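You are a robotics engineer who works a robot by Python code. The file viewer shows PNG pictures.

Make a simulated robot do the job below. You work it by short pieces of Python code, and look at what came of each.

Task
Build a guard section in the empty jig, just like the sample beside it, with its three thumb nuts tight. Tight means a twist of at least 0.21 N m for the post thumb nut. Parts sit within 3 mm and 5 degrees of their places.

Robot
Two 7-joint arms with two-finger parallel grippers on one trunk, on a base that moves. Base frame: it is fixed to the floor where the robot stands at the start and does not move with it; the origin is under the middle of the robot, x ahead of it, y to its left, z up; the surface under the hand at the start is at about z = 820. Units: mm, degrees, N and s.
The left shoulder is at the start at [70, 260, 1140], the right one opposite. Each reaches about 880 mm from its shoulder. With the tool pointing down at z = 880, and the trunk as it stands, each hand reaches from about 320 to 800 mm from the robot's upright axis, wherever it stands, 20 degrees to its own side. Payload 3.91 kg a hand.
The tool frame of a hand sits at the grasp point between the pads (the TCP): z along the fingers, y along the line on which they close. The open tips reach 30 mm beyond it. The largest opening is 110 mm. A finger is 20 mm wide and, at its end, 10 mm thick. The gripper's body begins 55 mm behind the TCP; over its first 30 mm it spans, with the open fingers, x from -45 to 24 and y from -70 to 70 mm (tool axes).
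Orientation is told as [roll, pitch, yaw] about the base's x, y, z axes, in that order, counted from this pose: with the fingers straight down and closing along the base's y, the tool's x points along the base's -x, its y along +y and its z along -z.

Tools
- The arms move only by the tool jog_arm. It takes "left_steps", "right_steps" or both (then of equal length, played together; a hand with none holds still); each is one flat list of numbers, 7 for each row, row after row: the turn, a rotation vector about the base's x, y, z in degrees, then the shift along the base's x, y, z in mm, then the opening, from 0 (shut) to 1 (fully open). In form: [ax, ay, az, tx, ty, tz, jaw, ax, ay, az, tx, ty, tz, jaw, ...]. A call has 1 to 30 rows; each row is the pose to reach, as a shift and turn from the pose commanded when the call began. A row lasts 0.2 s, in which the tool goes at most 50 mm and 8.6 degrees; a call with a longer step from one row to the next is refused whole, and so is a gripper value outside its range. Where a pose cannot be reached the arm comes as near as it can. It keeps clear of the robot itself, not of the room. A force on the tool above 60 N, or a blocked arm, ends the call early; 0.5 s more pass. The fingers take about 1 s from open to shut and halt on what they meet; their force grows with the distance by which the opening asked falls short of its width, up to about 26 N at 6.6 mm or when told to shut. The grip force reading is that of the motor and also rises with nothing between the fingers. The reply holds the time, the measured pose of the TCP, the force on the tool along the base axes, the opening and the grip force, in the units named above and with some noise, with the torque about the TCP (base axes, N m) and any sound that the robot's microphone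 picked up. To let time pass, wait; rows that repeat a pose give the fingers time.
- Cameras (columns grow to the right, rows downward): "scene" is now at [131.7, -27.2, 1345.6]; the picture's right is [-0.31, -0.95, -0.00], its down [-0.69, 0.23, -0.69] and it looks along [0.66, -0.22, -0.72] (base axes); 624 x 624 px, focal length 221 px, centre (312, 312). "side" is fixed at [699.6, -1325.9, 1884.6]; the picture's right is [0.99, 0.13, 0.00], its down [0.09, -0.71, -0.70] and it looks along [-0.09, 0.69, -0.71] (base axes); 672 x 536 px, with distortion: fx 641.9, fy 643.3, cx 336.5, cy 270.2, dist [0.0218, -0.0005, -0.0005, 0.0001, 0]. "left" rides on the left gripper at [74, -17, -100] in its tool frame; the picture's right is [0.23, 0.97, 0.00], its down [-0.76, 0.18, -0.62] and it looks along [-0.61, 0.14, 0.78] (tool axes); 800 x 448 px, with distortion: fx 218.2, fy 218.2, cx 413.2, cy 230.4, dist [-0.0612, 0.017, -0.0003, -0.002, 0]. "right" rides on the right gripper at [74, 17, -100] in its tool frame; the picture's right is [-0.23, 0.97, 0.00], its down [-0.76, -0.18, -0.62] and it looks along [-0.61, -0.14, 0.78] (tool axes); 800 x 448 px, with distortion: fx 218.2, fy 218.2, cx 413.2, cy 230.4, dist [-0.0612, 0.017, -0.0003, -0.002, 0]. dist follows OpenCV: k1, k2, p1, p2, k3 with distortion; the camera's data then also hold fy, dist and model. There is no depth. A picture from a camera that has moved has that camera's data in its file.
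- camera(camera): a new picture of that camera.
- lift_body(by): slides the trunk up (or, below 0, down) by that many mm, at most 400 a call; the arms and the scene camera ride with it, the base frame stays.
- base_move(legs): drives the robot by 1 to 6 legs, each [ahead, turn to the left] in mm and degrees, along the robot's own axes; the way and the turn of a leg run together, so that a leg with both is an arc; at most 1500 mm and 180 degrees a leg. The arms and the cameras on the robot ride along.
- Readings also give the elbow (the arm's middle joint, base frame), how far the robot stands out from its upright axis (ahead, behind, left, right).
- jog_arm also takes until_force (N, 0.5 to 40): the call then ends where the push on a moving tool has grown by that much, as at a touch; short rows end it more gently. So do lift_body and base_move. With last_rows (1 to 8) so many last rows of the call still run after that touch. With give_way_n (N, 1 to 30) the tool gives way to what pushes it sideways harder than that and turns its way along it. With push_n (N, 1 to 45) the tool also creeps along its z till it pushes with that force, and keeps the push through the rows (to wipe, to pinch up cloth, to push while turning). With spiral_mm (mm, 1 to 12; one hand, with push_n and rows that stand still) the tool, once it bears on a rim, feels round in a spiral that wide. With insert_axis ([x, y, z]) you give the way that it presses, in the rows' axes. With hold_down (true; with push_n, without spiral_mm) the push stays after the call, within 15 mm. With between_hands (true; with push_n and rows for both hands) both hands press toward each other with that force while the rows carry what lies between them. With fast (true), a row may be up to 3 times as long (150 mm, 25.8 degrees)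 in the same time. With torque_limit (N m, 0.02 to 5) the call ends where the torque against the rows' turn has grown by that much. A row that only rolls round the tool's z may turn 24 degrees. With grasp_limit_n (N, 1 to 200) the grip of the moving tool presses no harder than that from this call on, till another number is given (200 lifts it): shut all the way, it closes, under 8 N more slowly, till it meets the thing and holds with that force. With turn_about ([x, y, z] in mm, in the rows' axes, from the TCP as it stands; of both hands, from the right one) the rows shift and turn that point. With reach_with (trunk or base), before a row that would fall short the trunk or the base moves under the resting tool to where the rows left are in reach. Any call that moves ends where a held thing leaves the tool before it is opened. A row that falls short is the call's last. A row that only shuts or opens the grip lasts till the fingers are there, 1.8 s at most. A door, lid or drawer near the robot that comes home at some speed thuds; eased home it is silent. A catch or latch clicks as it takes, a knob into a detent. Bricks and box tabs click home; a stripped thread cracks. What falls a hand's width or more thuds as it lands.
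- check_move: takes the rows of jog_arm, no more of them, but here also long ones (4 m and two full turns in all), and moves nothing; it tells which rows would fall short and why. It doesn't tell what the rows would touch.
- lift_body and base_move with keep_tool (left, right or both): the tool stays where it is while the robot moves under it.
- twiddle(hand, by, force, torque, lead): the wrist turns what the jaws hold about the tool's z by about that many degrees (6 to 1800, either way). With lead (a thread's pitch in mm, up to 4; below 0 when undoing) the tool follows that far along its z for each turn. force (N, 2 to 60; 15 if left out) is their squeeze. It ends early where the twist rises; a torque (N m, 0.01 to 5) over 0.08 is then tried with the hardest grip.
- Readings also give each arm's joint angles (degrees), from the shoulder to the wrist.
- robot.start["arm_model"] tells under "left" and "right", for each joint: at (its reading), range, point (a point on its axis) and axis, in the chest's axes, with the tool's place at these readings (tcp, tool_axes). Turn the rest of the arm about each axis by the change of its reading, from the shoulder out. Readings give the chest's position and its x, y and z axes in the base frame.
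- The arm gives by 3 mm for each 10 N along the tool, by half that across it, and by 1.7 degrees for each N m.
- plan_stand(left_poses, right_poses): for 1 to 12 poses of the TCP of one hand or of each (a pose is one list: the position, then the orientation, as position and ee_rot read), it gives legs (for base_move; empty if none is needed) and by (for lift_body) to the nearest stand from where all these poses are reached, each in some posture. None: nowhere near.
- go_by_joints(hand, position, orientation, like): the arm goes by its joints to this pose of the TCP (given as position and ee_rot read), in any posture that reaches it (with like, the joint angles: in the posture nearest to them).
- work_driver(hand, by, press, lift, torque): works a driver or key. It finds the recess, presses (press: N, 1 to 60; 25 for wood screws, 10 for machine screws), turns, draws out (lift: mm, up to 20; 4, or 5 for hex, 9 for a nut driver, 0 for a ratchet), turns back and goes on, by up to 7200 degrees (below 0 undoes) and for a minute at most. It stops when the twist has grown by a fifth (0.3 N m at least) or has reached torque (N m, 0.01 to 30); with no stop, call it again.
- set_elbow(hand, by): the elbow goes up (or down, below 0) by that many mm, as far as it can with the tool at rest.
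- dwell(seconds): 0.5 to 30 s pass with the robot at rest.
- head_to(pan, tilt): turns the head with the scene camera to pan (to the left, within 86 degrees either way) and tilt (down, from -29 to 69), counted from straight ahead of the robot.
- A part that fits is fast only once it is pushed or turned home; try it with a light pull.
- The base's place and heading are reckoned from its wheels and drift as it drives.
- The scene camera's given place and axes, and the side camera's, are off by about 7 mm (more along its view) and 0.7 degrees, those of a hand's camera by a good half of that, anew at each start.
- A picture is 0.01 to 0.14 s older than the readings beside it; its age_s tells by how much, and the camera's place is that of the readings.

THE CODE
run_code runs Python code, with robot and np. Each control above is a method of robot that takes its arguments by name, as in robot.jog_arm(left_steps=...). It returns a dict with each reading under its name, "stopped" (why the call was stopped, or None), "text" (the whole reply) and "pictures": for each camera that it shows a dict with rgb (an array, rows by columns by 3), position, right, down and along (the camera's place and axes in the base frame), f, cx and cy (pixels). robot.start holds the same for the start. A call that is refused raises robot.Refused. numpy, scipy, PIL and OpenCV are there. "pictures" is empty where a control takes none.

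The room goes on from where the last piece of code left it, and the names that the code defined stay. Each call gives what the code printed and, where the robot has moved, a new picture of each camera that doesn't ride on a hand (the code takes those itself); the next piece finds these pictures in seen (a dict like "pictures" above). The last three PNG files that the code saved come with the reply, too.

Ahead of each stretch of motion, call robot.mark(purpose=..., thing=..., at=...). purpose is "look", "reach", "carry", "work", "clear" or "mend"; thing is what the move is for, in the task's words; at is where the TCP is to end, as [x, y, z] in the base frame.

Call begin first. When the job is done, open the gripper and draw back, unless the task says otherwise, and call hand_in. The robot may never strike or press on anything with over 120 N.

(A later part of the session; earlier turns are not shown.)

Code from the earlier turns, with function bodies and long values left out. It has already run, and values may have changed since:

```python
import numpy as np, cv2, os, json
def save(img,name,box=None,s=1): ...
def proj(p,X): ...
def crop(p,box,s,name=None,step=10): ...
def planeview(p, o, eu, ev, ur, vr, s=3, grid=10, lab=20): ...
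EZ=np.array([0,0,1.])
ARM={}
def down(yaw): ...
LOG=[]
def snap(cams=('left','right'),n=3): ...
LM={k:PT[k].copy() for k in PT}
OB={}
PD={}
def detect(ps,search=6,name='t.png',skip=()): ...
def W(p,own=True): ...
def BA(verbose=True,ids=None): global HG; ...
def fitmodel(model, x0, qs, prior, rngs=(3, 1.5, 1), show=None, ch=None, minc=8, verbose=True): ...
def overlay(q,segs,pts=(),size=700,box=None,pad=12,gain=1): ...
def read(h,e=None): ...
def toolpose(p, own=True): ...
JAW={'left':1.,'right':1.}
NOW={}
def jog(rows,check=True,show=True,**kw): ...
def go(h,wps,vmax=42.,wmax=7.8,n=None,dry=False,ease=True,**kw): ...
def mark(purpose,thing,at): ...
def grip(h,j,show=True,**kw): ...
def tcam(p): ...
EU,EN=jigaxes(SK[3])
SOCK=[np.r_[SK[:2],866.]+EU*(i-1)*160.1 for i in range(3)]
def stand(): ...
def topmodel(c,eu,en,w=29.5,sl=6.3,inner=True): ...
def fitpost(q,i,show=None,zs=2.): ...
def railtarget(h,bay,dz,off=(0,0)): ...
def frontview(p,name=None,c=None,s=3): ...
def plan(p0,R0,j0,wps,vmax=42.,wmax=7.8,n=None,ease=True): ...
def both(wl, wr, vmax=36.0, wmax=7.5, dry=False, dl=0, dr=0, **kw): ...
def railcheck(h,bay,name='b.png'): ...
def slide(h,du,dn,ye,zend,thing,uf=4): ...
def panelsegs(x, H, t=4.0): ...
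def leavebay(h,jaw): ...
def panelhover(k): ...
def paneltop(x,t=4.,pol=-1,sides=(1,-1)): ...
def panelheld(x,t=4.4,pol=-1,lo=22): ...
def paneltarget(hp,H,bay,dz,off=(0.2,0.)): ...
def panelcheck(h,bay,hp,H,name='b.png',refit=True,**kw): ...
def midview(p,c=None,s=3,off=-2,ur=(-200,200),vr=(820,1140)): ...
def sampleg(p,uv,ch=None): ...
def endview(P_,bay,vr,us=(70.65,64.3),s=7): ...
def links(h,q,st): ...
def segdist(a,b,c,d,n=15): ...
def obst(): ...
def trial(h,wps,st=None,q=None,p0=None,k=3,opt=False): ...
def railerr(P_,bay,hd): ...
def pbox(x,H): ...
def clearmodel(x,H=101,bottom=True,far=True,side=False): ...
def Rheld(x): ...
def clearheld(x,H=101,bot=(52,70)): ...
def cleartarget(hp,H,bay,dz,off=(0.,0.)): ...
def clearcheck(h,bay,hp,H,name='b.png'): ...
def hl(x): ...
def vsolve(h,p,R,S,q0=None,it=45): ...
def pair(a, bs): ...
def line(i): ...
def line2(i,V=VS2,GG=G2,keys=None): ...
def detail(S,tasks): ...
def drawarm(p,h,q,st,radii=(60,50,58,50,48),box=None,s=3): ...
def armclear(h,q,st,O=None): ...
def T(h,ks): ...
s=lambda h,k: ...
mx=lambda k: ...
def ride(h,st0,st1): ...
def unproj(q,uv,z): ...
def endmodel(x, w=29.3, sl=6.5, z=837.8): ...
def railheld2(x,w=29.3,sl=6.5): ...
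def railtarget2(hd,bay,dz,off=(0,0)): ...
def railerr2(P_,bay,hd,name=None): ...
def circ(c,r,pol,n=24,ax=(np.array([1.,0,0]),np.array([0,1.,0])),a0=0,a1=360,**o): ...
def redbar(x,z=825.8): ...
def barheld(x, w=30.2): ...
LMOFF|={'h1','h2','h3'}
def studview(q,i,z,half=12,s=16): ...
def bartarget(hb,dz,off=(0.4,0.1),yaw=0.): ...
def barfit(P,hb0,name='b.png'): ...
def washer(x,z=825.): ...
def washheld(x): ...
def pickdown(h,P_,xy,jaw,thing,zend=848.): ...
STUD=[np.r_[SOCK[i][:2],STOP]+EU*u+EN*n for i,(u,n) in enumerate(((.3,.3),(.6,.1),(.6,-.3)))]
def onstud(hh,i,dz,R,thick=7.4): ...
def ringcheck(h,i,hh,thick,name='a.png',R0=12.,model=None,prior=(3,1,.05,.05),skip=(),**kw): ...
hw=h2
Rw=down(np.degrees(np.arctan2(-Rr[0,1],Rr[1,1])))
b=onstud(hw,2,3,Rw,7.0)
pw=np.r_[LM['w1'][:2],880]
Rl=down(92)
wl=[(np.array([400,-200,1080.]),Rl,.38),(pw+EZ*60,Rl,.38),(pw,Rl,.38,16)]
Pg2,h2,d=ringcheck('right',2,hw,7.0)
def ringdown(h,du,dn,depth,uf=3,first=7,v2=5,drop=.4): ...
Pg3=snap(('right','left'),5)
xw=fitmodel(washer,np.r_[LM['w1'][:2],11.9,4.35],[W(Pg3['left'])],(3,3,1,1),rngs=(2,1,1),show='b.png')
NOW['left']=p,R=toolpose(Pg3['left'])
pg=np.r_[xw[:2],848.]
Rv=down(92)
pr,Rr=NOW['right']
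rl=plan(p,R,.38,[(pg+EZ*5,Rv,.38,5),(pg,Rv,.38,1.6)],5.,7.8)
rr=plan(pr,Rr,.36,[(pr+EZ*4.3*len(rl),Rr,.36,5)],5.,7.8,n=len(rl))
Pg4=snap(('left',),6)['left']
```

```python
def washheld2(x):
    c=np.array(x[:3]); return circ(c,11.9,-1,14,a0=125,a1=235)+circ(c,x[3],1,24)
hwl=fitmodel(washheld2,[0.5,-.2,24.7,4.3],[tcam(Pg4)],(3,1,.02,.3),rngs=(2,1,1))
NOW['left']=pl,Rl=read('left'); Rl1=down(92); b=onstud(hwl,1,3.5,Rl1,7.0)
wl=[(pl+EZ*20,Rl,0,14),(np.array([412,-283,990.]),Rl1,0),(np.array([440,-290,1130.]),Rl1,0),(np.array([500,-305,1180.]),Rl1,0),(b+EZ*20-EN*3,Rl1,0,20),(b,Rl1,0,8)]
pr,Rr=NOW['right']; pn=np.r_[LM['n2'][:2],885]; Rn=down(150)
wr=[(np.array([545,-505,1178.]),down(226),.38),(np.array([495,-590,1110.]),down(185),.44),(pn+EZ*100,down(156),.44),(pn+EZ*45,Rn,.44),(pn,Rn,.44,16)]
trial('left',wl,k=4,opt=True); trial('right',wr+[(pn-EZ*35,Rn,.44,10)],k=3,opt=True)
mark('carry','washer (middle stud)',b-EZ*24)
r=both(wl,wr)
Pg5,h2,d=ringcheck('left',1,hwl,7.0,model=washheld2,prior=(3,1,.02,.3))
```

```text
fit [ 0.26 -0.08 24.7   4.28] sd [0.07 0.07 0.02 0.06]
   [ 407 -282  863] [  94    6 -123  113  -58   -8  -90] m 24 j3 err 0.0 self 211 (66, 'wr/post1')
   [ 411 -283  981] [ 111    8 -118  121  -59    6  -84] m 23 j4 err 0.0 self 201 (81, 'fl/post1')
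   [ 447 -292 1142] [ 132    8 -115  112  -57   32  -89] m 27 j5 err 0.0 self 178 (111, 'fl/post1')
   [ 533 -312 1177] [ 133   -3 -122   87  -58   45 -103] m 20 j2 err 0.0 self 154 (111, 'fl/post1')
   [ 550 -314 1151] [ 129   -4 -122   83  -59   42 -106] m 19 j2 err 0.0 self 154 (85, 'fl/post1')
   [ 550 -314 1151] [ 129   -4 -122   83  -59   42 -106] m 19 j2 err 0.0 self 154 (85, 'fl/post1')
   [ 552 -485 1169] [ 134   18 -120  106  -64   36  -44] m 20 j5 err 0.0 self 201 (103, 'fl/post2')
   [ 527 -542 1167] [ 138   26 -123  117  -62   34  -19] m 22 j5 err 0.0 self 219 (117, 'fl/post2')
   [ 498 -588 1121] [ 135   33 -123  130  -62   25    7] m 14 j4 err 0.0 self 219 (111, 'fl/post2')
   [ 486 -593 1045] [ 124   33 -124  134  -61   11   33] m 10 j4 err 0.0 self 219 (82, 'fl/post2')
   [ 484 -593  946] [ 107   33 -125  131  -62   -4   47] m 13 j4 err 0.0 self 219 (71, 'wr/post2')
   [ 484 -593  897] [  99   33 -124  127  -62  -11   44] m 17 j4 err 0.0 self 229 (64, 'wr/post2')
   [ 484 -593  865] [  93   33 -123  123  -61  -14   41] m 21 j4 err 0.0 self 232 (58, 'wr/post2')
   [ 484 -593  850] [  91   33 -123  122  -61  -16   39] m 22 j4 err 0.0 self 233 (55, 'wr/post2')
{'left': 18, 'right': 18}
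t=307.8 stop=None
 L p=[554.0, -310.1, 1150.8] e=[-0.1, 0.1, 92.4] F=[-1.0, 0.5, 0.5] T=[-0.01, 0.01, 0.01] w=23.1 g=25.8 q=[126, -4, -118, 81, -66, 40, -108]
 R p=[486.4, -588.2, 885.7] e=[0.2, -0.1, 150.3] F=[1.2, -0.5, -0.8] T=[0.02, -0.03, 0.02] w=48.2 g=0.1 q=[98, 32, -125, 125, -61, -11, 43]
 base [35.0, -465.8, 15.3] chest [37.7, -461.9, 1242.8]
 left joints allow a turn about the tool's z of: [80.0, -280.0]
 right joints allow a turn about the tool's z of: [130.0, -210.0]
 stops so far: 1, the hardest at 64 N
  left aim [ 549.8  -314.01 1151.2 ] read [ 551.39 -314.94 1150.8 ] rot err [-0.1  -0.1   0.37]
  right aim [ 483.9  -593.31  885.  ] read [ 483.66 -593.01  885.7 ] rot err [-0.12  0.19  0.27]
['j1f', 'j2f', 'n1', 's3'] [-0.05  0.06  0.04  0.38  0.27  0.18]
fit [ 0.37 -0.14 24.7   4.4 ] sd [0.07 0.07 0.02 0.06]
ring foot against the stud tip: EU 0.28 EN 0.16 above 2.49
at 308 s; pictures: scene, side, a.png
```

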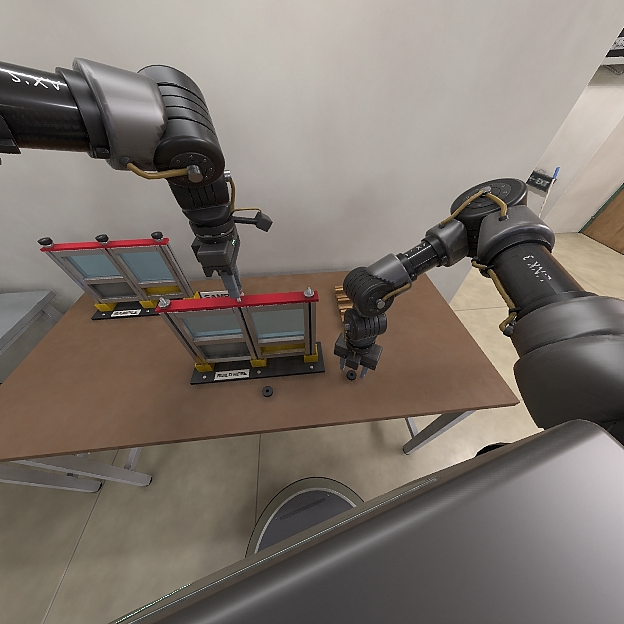

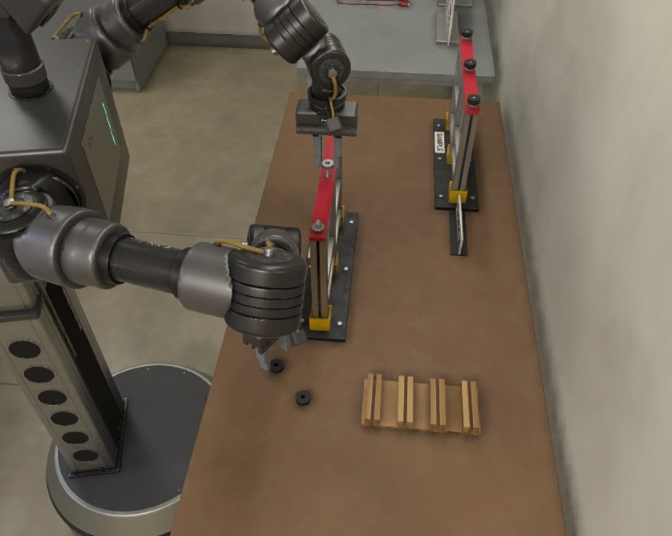

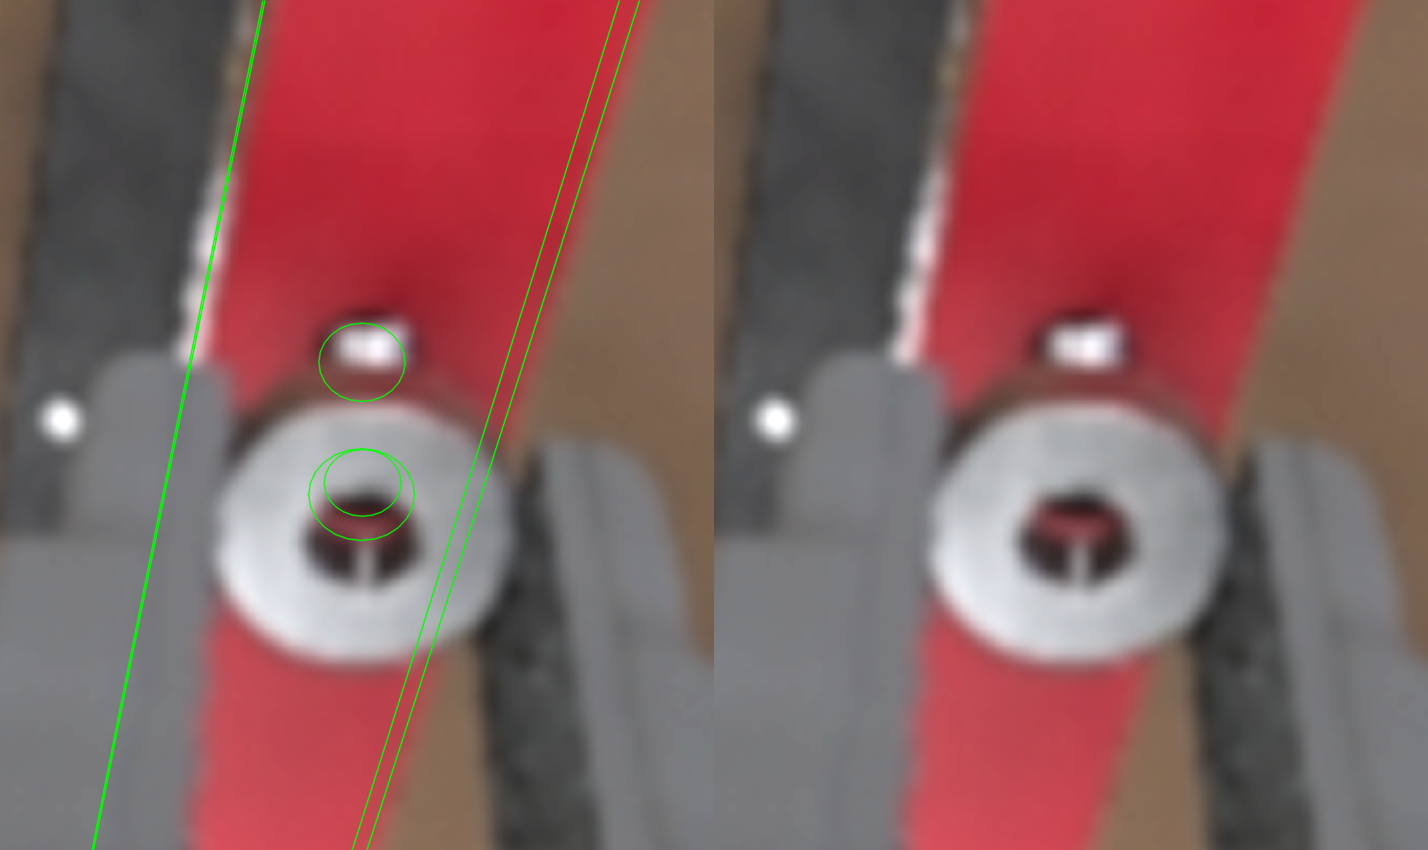

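```python
r=ringdown('left',0.1,0.85,26)
Pg6=snap(('right','left'),8); save(crop(Pg6['left'],(340,130,490,260),6,step=0),'a.png')
detect(list(Pg6.values()),search=5,name=None); BA(0); print({c:(list(OB[p['id']]),PD.get(p['id'])) for c,p in Pg6.items()})
def nutview(q,c,z=832,half=20,s=16,g=2.): return np.clip(planeview(q,np.r_[c[:2],z],(1,0,0),(0,1,0),(-half,half),(-half,half),s,grid=5,lab=10)*g,0,255).astype(np.uint8)
save(np.hstack([nutview(W(Pg6['right']),LM['n2']),nutview(W(Pg6['right']),LM['n3'])]),'b.png')
save(nutview(W(Pg3['left']),LM['n1']),'c.png')
```

```text
t=310.5 stop=stopped in row 11 (left hand): the force on the tool changed by as much as was asked; the commanded pose now lies on the row's line, as far along as the tool got
 L p=[552.5, -309.6, 1126.9] e=[-0.1, 0.0, 92.4] F=[0.2, 0.7, 0.2] T=[0.01, 0.02, -0.01] w=23.1 g=26.1 q=[124, -3, -118, 83, -64, 37, -107]
 R p=[486.4, -588.2, 885.8] e=[0.2, -0.1, 150.3] F=[-0.7, 0.3, 0.3] T=[0.03, -0.01, -0.01] w=48.2 g=0.1 q=[98, 32, -125, 125, -61, -11, 43]
 base [35.0, -465.8, 15.3] chest [37.6, -461.9, 1242.8]
 left joints allow a turn about the tool's z of: [80.0, -280.0]
 stops so far: 1, the hardest at 64 N
 stopped in row 11 (left hand): the force on the tool changed by as much as was asked; the commanded pose now lies on the row's line, as far along as the tool got
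  left aim [ 549.03 -314.09 1124.19] read [ 549.75 -314.36 1126.9 ] rot err [ 0.03 -0.07  0.01]
{'right': (['j3f', 'j3n', 'n2'], array([ 0.02,  0.  ,  0.05, -0.1 , -0.31,  0.32])), 'left': (['j1f', 'j2f', 'n1', 's3'], array([-0.02,  0.05, -0.03,  0.04,  0.03,  0.84]))}
at 311 s; pictures: scene, side, a.png, b.png, c.png
```

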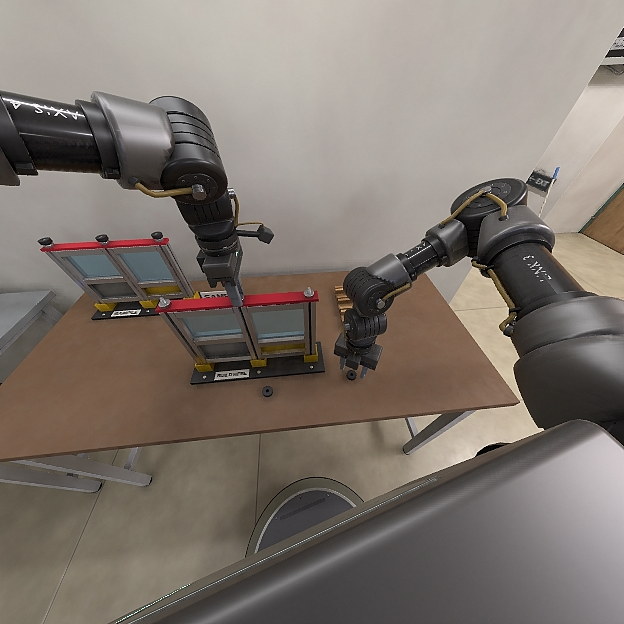

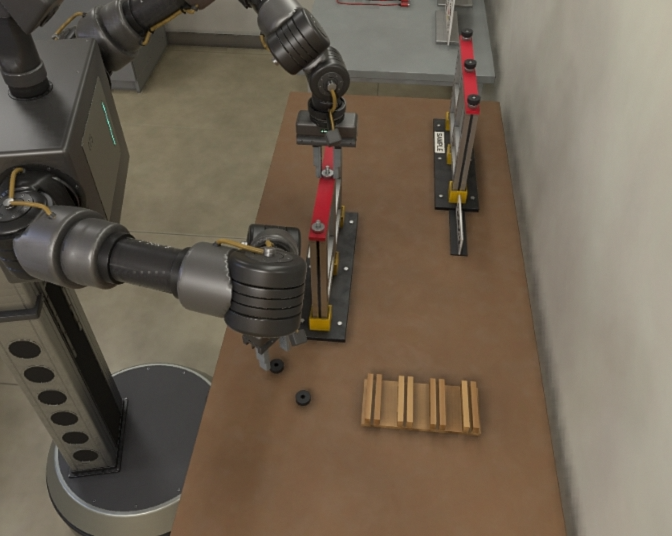

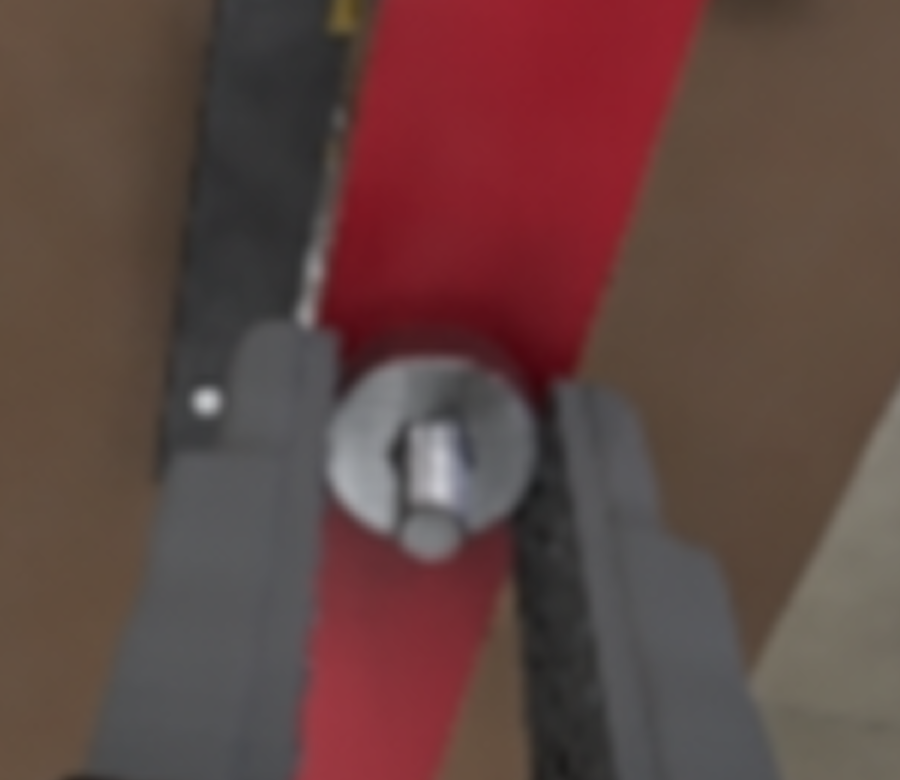

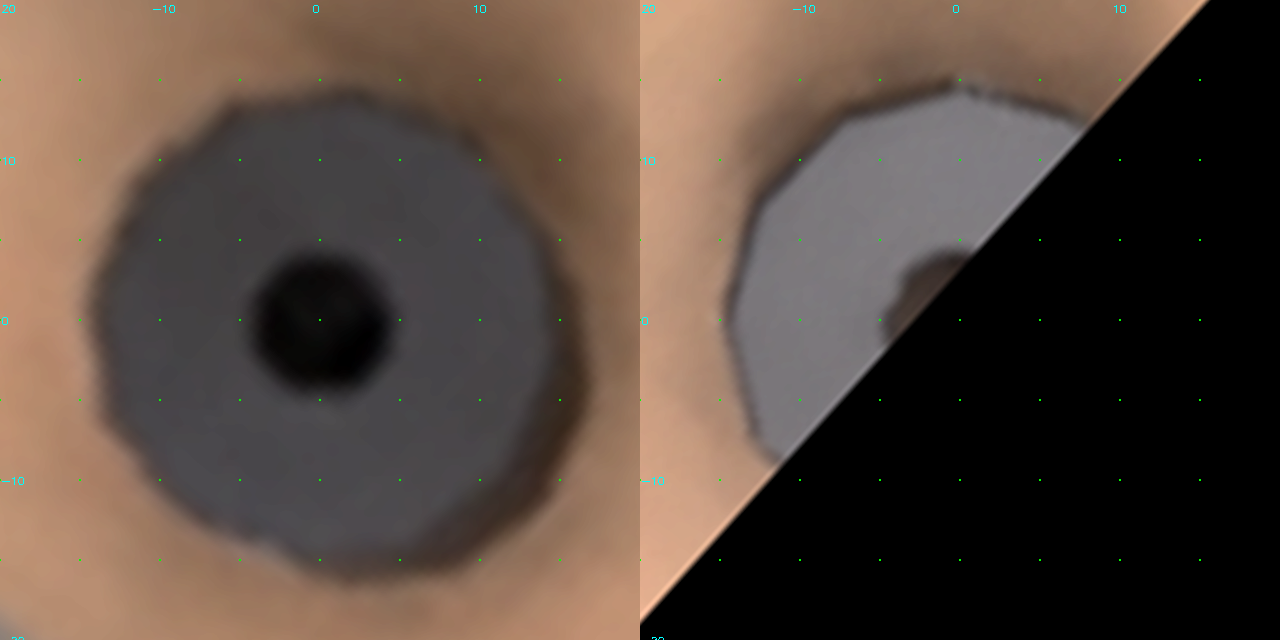

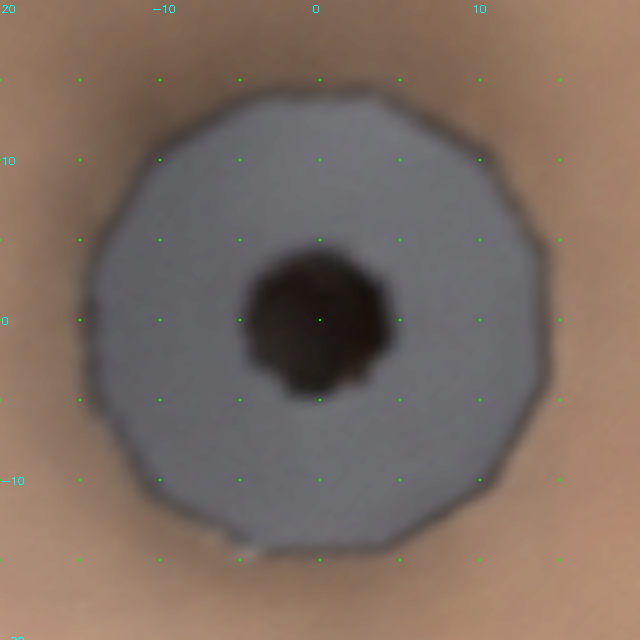

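```python
def poly(c,r,a0,pol,ax=(np.array([1.,0,0]),np.array([0,1.,0])),keep=None,**o):
    E=[]
    for k in range(12):
        a=np.radians(a0+30*k); u=np.cos(a)*ax[0]+np.sin(a)*ax[1]; t=-np.sin(a)*ax[0]+np.cos(a)*ax[1]; m=np.array(c)+u*r; hl=r*np.tan(np.radians(15))
        if keep is None or keep(k,u): E.append((m-t*hl,m+t*hl,u,pol,4,dict(t0=.15,t1=.85,**o)))
    return E
def nutfit(q,c,a0,name='a.png'):
    v=q['position']-np.r_[c[:2],832]; v[2]=0; v/=np.linalg.norm(v)
    def m(x):
        t=np.r_[x[:2],832.]
        return poly(t,x[2],x[3],1,keep=lambda k,u:np.dot([np.cos(np.radians(a0+30*k)),np.sin(np.radians(a0+30*k)),0],v)<.2,ch=(1.,0,0))+poly(t-EZ*14,x[2],x[3],1,keep=lambda k,u:np.dot([np.cos(np.radians(a0+30*k)),np.sin(np.radians(a0+30*k)),0],v)>.5,ch=(1.,0,0))+circ(t,x[4],1,20)
    return fitmodel(m,np.r_[c[:2],14.5,a0,4.4],[q],(2,2,1,10,.5),rngs=(1.5,1,1),minc=4,show=name)
xn=nutfit(W(Pg6['right']),LM['n2'],6); print(toolpose(Pg6['right'])[0])
x1=nutfit(W(Pg3['left']),LM['n1'],0,'b.png')
```

```text
fit [ 483.59 -593.2    13.93    6.89    4.28] sd [0.07 0.08 0.06 1.68 0.12]
[ 483.38 -592.46  885.01]
fit [ 448.98 -345.6    14.72    0.44    4.47] sd [0.05 0.05 0.04 0.99 0.06]
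at 311 s; pictures: a.png, b.png
```

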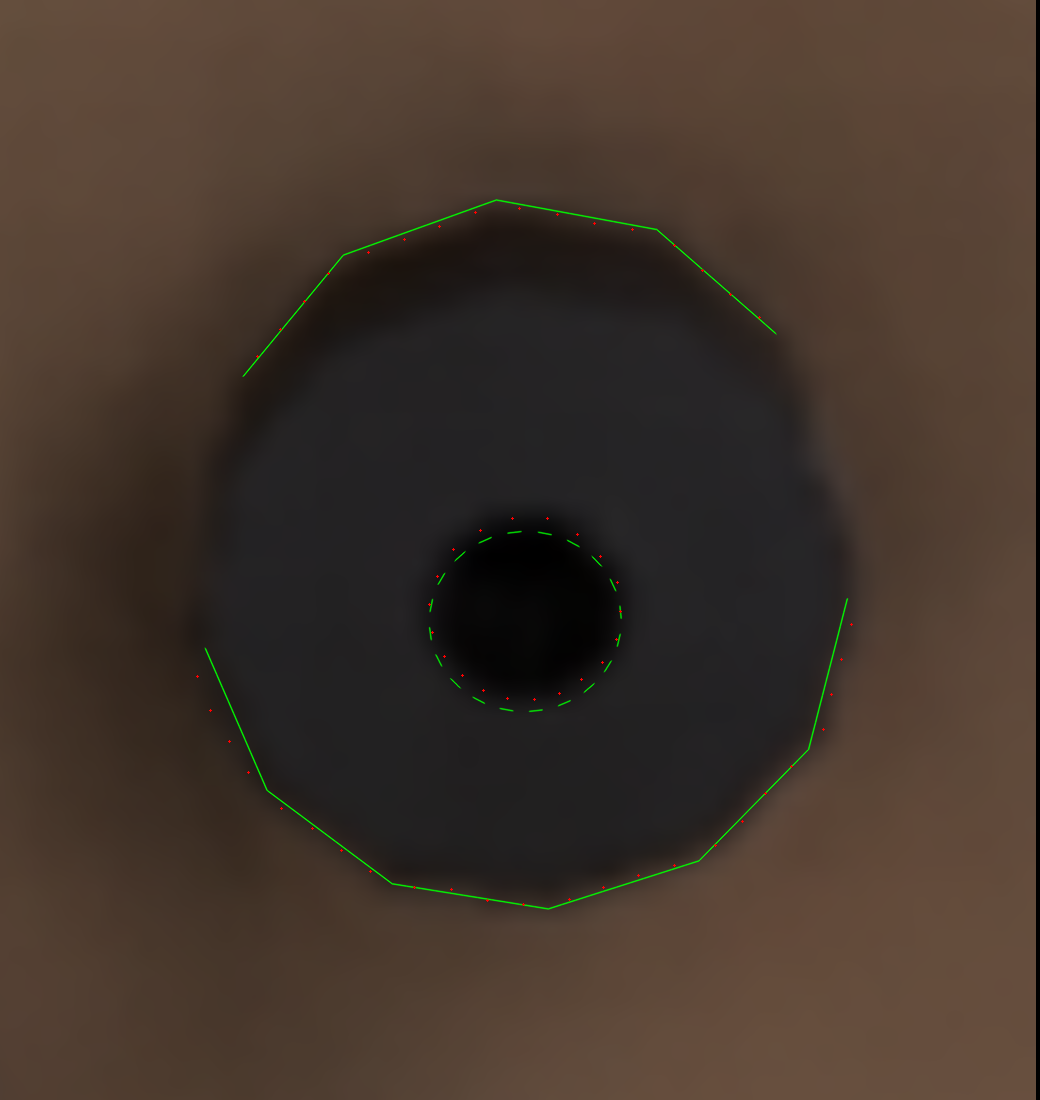

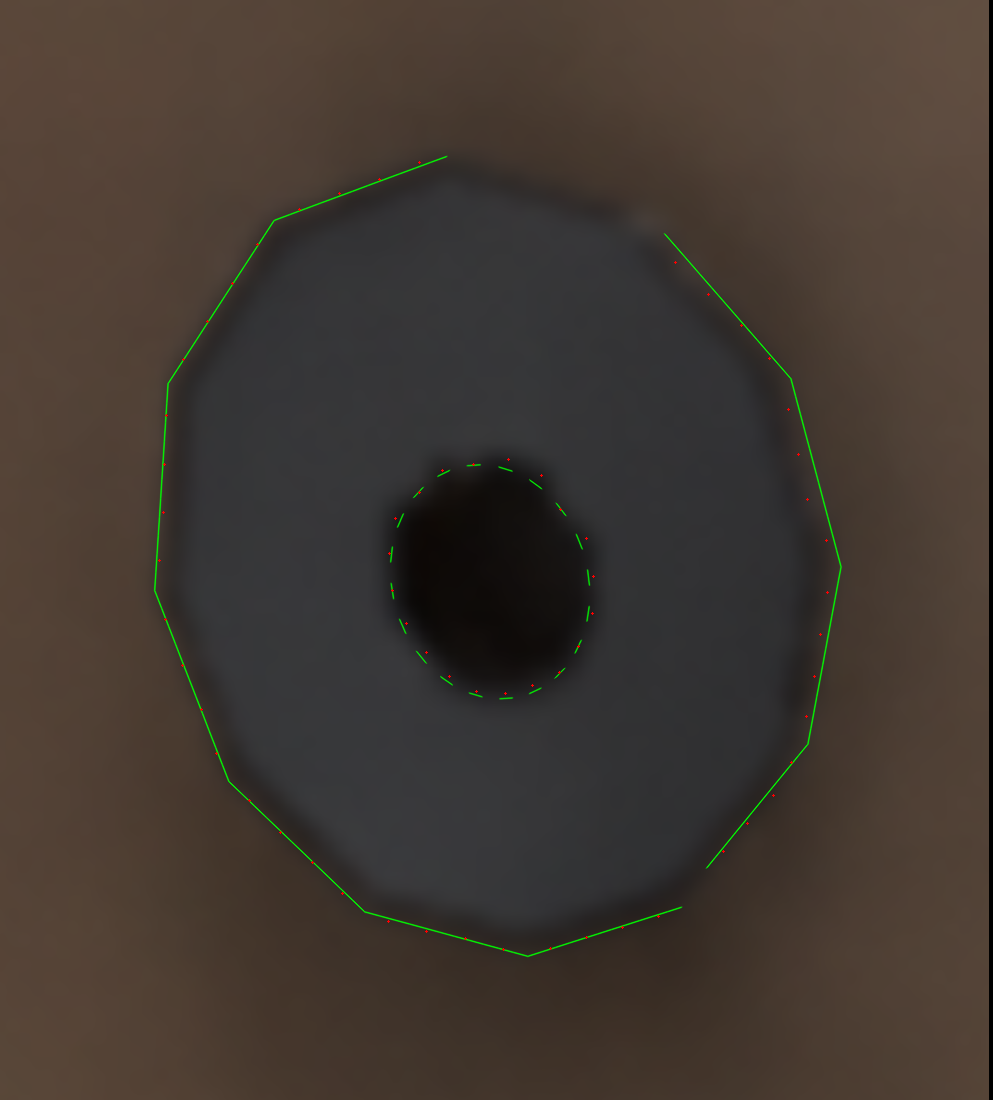

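```python
import inspect
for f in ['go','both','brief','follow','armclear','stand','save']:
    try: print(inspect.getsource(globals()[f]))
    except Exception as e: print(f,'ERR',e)
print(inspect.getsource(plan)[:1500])
print(xn,x1, STUD, EU, EN)
Pn=snap(('left','right'),4)
save(np.vstack([Pn['left']['rgb'],Pn['right']['rgb']]).astype(np.uint8),'a.png')
print(LOG[-1]['left_joint angles'],LOG[-1]['right_joint angles'])
```

```text
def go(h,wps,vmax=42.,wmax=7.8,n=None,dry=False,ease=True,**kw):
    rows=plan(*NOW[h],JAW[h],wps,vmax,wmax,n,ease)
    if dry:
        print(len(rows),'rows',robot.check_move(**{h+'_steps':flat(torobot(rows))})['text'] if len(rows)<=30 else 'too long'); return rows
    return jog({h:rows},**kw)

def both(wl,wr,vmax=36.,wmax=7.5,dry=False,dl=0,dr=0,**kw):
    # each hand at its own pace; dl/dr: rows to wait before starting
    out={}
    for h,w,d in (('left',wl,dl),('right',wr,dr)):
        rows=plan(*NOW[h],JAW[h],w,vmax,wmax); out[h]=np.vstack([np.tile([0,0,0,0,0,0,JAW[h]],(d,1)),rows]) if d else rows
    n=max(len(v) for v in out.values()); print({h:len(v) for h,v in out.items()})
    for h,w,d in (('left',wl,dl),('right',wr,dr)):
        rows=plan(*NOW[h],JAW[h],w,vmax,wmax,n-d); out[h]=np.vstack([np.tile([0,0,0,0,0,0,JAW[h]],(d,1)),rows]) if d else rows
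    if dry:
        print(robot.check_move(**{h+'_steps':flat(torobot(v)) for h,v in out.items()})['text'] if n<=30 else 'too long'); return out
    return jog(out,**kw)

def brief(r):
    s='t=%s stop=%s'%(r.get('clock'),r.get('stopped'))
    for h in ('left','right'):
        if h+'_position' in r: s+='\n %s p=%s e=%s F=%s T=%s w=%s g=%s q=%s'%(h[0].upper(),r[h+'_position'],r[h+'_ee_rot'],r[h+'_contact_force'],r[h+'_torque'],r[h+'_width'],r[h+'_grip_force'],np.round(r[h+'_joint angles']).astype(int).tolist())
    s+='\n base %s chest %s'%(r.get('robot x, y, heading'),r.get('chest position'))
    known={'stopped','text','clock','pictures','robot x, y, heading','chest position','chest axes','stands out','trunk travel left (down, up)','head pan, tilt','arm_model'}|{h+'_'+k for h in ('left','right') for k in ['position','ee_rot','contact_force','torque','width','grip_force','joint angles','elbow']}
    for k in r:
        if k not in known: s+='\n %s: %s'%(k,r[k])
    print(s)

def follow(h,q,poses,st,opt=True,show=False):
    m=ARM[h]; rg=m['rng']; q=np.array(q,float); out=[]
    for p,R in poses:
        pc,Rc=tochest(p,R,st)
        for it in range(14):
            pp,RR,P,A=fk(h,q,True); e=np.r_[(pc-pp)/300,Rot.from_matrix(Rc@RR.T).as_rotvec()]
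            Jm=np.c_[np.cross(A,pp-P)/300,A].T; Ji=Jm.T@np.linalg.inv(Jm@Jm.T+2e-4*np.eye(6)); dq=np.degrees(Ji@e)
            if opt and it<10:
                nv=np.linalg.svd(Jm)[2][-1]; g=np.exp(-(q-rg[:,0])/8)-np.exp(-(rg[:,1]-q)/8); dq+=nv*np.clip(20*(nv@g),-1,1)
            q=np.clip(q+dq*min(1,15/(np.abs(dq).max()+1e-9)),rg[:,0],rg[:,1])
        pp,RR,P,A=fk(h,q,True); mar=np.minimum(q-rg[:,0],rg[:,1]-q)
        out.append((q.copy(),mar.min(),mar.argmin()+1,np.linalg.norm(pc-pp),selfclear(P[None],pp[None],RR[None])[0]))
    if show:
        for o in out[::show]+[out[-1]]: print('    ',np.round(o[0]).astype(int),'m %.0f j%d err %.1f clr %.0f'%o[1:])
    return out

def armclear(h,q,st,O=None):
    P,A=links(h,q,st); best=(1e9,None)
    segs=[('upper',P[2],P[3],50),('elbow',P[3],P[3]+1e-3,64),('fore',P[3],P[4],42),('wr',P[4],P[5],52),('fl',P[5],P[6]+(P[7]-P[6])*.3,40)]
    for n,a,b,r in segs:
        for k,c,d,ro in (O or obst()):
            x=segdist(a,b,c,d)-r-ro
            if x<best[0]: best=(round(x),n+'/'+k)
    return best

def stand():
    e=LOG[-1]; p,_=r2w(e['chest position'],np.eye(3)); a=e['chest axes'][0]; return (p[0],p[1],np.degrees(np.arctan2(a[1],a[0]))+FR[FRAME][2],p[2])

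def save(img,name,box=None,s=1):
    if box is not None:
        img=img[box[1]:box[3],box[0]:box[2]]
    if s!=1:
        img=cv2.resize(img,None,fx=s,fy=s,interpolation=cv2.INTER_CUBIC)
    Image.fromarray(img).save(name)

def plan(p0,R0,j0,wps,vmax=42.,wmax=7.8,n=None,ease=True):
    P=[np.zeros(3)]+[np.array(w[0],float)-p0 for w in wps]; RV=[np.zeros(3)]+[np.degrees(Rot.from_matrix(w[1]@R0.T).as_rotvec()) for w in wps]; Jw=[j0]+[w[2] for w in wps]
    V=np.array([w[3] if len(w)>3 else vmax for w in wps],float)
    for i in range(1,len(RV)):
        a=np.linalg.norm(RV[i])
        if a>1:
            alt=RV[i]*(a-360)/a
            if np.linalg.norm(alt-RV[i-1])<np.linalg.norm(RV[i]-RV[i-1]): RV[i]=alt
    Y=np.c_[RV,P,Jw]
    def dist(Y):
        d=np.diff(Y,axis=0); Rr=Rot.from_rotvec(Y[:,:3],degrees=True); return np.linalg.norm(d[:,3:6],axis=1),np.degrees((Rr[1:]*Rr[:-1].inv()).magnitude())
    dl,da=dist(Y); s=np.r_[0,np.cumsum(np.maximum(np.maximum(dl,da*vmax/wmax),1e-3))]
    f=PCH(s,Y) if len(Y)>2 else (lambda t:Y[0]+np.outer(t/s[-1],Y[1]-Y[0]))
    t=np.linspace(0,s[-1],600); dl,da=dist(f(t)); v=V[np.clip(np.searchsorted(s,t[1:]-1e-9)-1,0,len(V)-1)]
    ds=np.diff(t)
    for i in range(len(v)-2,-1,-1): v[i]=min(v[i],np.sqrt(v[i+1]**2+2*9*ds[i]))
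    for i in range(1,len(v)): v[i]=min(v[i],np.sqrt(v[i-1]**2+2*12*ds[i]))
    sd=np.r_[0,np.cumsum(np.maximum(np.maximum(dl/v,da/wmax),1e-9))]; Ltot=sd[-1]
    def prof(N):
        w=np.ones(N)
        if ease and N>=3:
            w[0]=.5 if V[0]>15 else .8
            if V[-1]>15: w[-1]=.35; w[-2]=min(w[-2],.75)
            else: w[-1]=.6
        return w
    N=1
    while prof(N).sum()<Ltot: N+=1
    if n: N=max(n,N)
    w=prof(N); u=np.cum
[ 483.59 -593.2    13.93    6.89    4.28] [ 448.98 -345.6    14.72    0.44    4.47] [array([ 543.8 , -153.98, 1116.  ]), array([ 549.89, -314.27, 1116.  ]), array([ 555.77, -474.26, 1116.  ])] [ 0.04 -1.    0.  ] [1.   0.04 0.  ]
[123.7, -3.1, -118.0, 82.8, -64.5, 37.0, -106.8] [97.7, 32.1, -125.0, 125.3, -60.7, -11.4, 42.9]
at 311 s; pictures: a.png
```

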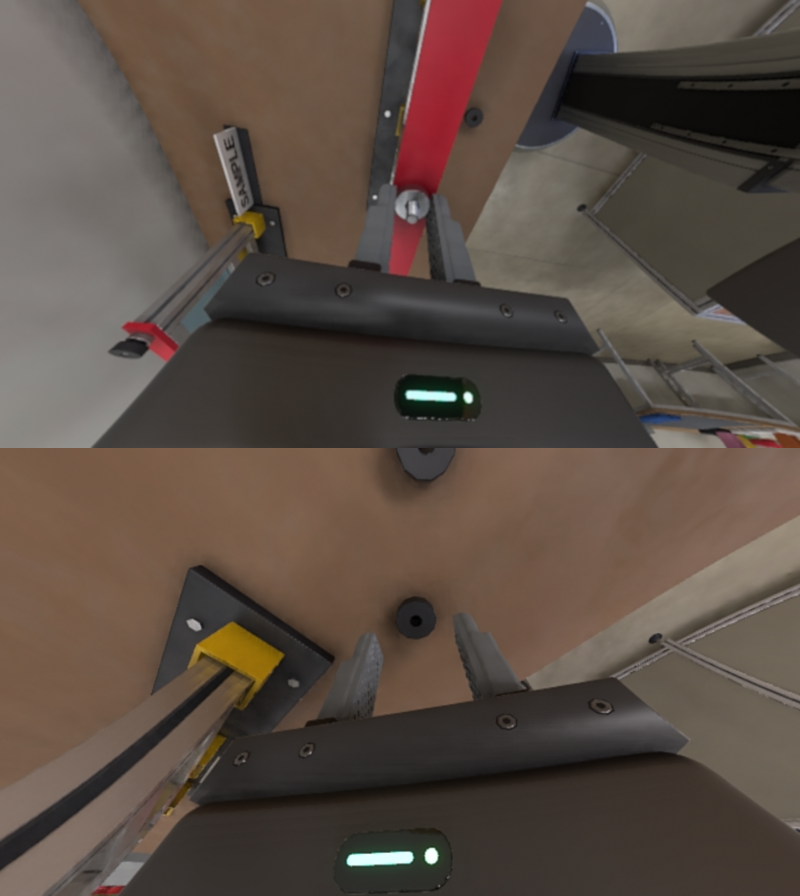

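```python
print(ARM['left']['rng'],ARM['right']['rng'])
print(SOCK)
for yw in (0,30,60,90):
    print('yaw',yw)
    p,R=NOW['left']
    trial('left',[(p+EZ*35,R,.36),(np.r_[490,-335,1175],down((92+yw)/2),.44),(np.r_[445,-345,1100],down(yw),.44),(np.r_[447,-345.6,885],down(yw),.44),(np.r_[449,-345.6,850.5],down(yw),.44)],k=3,opt=True)
```

```text
[[ -66.  170.]
 [ -23.  147.]
 [-147.  147.]
 [   2.  144.]
 [ -84.   84.]
 [-115.  115.]
 [-172.  172.]] [[ -66.  170.]
 [ -23.  147.]
 [-147.  147.]
 [   2.  144.]
 [ -84.   84.]
 [-115.  115.]
 [-172.  172.]]
[array([ 543.49, -153.7 ,  866.  ]), array([ 549.77, -313.67,  866.  ]), array([ 556.04, -473.65,  866.  ])]
yaw 0
   [ 550 -314 1147] [ 127   -4 -120   83  -62   41 -106] m 19 j2 err 0.0 self 156 (81, 'fl/post1')
   [ 523 -324 1173] [ 133   -3 -121   89  -58   44 -120] m 20 j2 err 0.0 self 152 (109, 'fl/post1')
   [ 495 -334 1175] [ 135   -2 -119   96  -55   42 -136] m 21 j2 err 0.0 self 152 (118, 'fl/post1')
   [ 471 -339 1165] [ 137   -1 -119  102  -51   40 -152] m 20 j7 err 0.0 self 150 (118, 'fl/post1')
   [ 450 -344 1129] [ 140   -4 -127  109  -36   35 -165] m 7 j7 err 0.0 self 131 (101, 'fl/post1')
   [ 445 -345 1016] [ 127   -9 -133  112  -33   20 -169] m 3 j7 err 0.0 self 147 (49, 'fl/post1')
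   [ 447 -346  895] [ 110  -13 -138  105  -35    7 -172] m 0 j7 err 0.0 self 164 (35, 'wr/post1')
   [ 449 -346  850] [ 104  -14 -142  101  -34    5 -172] m 0 j7 err 0.0 self 169 (33, 'wr/post1')
yaw 30
   [ 550 -314 1147] [ 127   -4 -120   83  -62   41 -106] m 19 j2 err 0.0 self 156 (81, 'fl/post1')
   [ 511 -328 1174] [ 134   -2 -119   92  -57   43 -117] m 21 j2 err 0.0 self 153 (112, 'fl/post1')
   [ 473 -339 1166] [ 135    0 -116  101  -54   39 -131] m 23 j2 err 0.0 self 156 (118, 'fl/post1')
   [ 445 -345 1097] [ 129   -1 -116  110  -52   28 -144] m 22 j2 err 0.0 self 161 (82, 'fl/post1')
   [ 446 -346  976] [ 112   -3 -120  109  -54   11 -145] m 20 j2 err 0.0 self 177 (48, 'fl/post1')
   [ 448 -346  865] [  95   -4 -123  100  -57    0 -152] m 19 j2 err 0.0 self 190 (33, 'wr/post1')
   [ 449 -346  850] [  93   -5 -123   98  -57   -2 -154] m 18 j2 err 0.0 self 190 (31, 'wr/post1')
yaw 60
   [ 550 -314 1148] [ 127   -4 -121   83  -62   41 -106] m 19 j2 err 0.0 self 156 (81, 'fl/post1')
   [ 479 -338 1170] [ 135    0 -116  100  -56   40 -111] m 23 j2 err 0.0 self 156 (120, 'fl/post1')
   [ 445 -345 1061] [ 123   -1 -116  111  -54   22 -114] m 22 j2 err 0.0 self 165 (62, 'fl/post1')
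   [ 446 -346  937] [ 105   -3 -120  107  -57    6 -117] m 20 j2 err 0.0 self 185 (39, 'wr/post1')
   [ 449 -346  850] [  91   -4 -120   98  -60   -3 -125] m 19 j2 err 0.0 self 192 (30, 'wr/post1')
   [ 449 -346  850] [  91   -4 -120   98  -60   -3 -125] m 19 j2 err 0.0 self 192 (30, 'wr/post1')
yaw 90
   [ 550 -314 1148] [ 127   -4 -121   83  -62   41 -106] m 19 j2 err 0.0 self 156 (81, 'fl/post1')
   [ 459 -342 1145] [ 132    1 -113  105  -56   35  -88] m 24 j2 err 0.0 self 161 (108, 'fl/post1')
   [ 445 -345 1022] [ 118   -2 -117  110  -55   17  -84] m 21 j2 err 0.0 self 171 (49, 'fl/post1')
   [ 447 -346  896] [  99   -4 -120  103  -58    2  -90] m 19 j2 err 0.0 self 190 (35, 'wr/post1')
   [ 449 -346  850] [  91   -4 -120   98  -60   -3  -95] m 19 j2 err 0.0 self 192 (30, 'wr/post1')
at 311 s; pictures: none, as the robot has not moved
```

```python
Ps=snap(('scene','side'),4)
def gb(h,ys,zs,xs=(-45,24)):
    p,R=read(h); sg=[]
    for y,z in zip(ys,zs):
        c=[p+R@np.array([x,s*y,z]) for x,s in ((xs[0],1),(xs[1],1),(xs[1],-1),(xs[0],-1))]
        sg+=[(c[i],c[(i+1)%4]) for i in range(4)]
    return sg
q=W(Ps['scene']); sg=gb('right',(70,70),(-55,-85))+gb('left',(70,70),(-55,-85))
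save(overlay(q,sg,size=1200,box=(130,100,560,480),gain=1.4),'a.png')
q=W(Ps['side']); u=proj(q,np.array([500,-450,1050.])); print(u)
save(overlay(q,sg,size=1200,box=(int(u[0]-130),int(u[1]-170),int(u[0]+130),int(u[1]+150)),gain=1.4),'b.png')
```

```text
[291.1 235.7]
at 311 s; pictures: a.png, b.png
```

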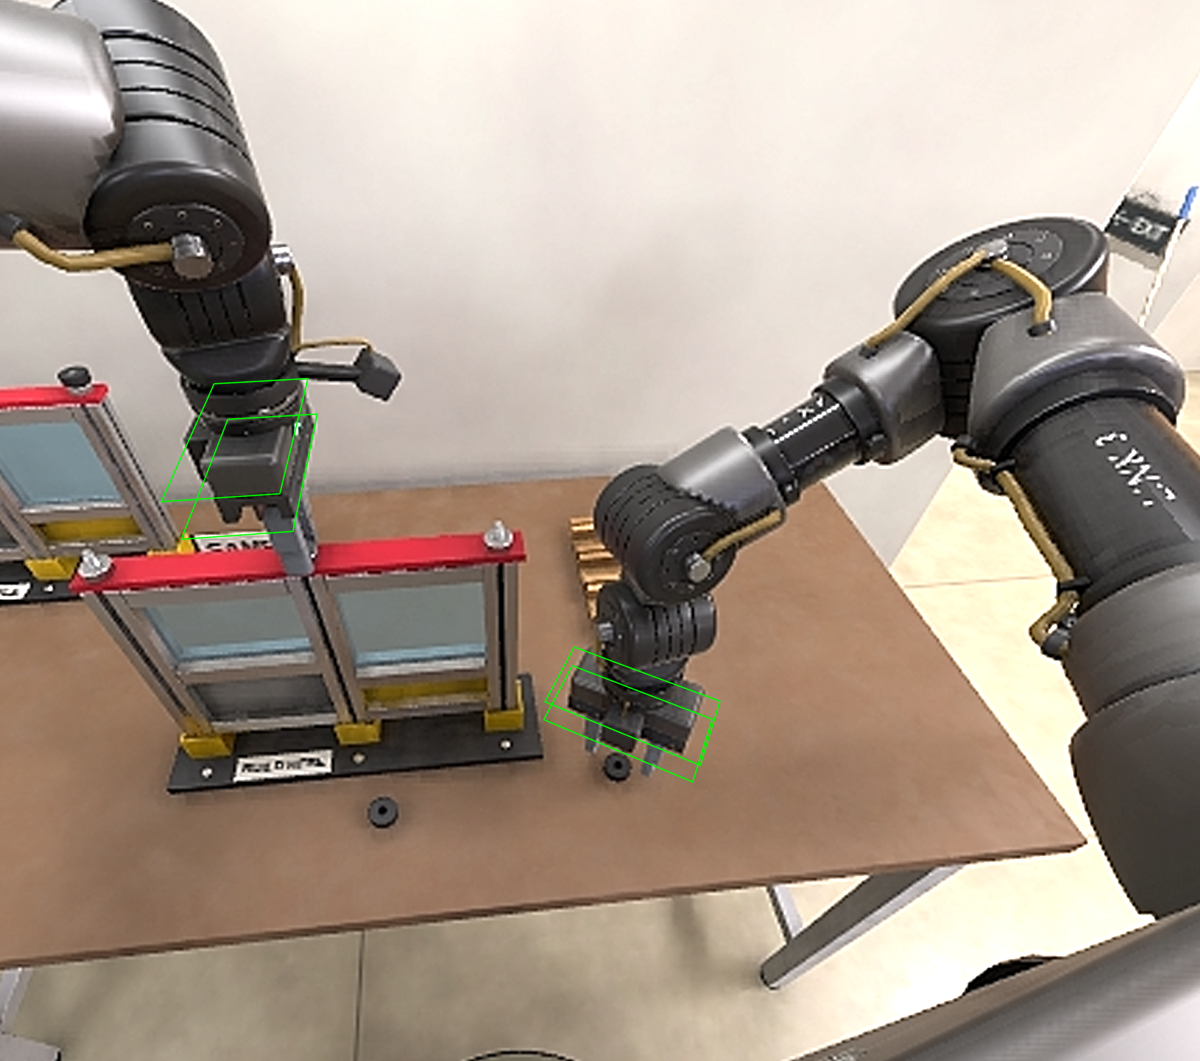

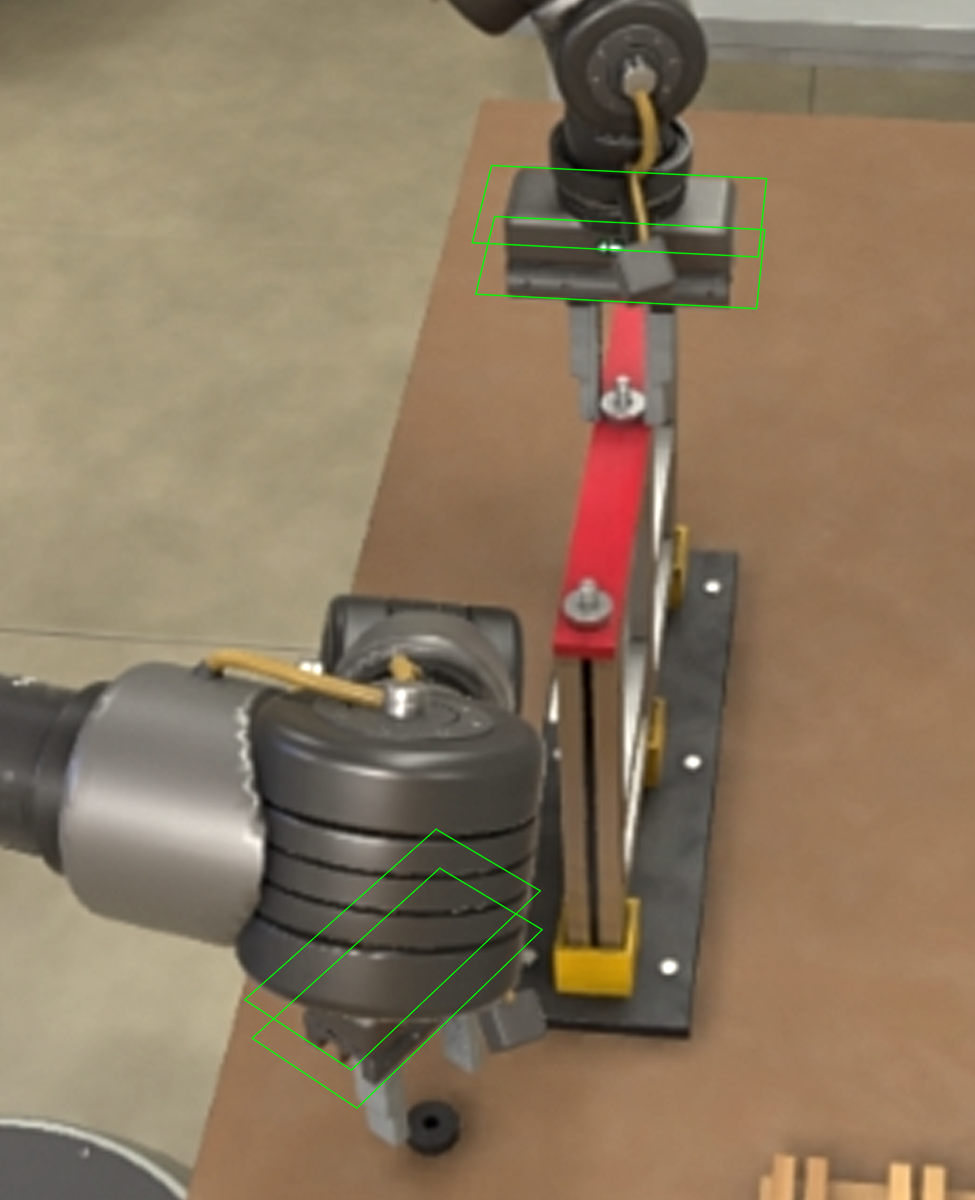

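```python
NOW['right']=toolpose(Pg6['right'])
p,R=NOW['left']
mark('clear','middle washer',p+EZ*35)
r=grip('left',.36)
p,R=NOW['left']
mark('reach','left thumb nut',np.r_[449,-345.6,850.5])
wl=[(p+EZ*10,R,.36,10),(p+EZ*34,R,.38,18),(np.r_[500,-328,1176],down(91),.44),(np.r_[444,-343,1135],down(90),.44),(np.r_[441,-345.6,1000],down(90),.44),(np.r_[448.5,-345.6,885],down(90),.44,30)]
rows=plan(p,R,JAW['left'],wl,42,7.8); print(np.round(p+rows[:,3:6]))
r=go('left',wl)
Ph1=snap(('left','right'),6)
save(np.vstack([Ph1['left']['rgb'],Ph1['right']['rgb']]).astype(np.uint8),'a.png')
```

```text
t=311.1 stop=None
 L p=[552.8, -309.6, 1126.6] e=[-0.1, 0.0, 92.4] F=[0.0, -0.1, 0.3] T=[-0.02, -0.02, 0.03] w=40.1 g=0.1 q=[124, -3, -118, 83, -64, 37, -107]
 R p=[486.6, -588.2, 885.8] e=[0.2, -0.1, 150.3] F=[-0.1, 0.1, -0.5] T=[0.01, 0.02, 0.0] w=48.2 g=0.0 q=[98, 32, -125, 125, -61, -11, 43]
 base [35.0, -465.8, 15.3] chest [37.9, -461.9, 1242.8]
 left_mean force: [0.0, 0.14, 0.1]
 right_mean force: [0.44, 0.16, 0.21]
 left joints allow a turn about the tool's z of: [80.0, -280.0]
 stops so far: 1, the hardest at 64 N
  left aim [ 549.75 -314.36 1126.9 ] read [ 550.03 -314.22 1126.6 ] rot err [ 0.   -0.    0.01]
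[[ 550. -314. 1135.]
 [ 550. -314. 1148.]
 [ 547. -315. 1165.]
 [ 522. -322. 1174.]
 [ 487. -332. 1173.]
 [ 454. -340. 1152.]
 [ 443. -344. 1116.]
 [ 442. -345. 1075.]
 [ 441. -345. 1036.]
 [ 441. -346. 1002.]
 [ 442. -346.  974.]
 [ 443. -346.  945.]
 [ 445. -346.  916.]
 [ 447. -346.  895.]
 [ 448. -346.  885.]]
t=314.6 stop=None
 L p=[451.0, -341.4, 886.5] e=[0.5, -0.1, 89.9] F=[-0.4, 0.0, -1.2] T=[0.0, 0.03, 0.03] w=48.5 g=0.0 q=[98, -5, -122, 102, -57, 2, -91]
 R p=[486.6, -588.1, 885.8] e=[0.2, 0.0, 150.3] F=[0.6, -0.3, 0.2] T=[-0.01, -0.02, 0.01] w=48.2 g=0.0 q=[98, 32, -125, 125, -61, -12, 43]
 base [35.0, -465.8, 15.3] chest [37.8, -462.2, 1243.9]
 left joints allow a turn about the tool's z of: [90.0, -270.0]
 stops so far: 1, the hardest at 64 N
  left aim [ 448.5 -345.6  885. ] read [ 448.23 -346.    886.5 ] rot err [ 0.1   0.5  -0.11]
at 315 s; pictures: scene, side, a.png
```

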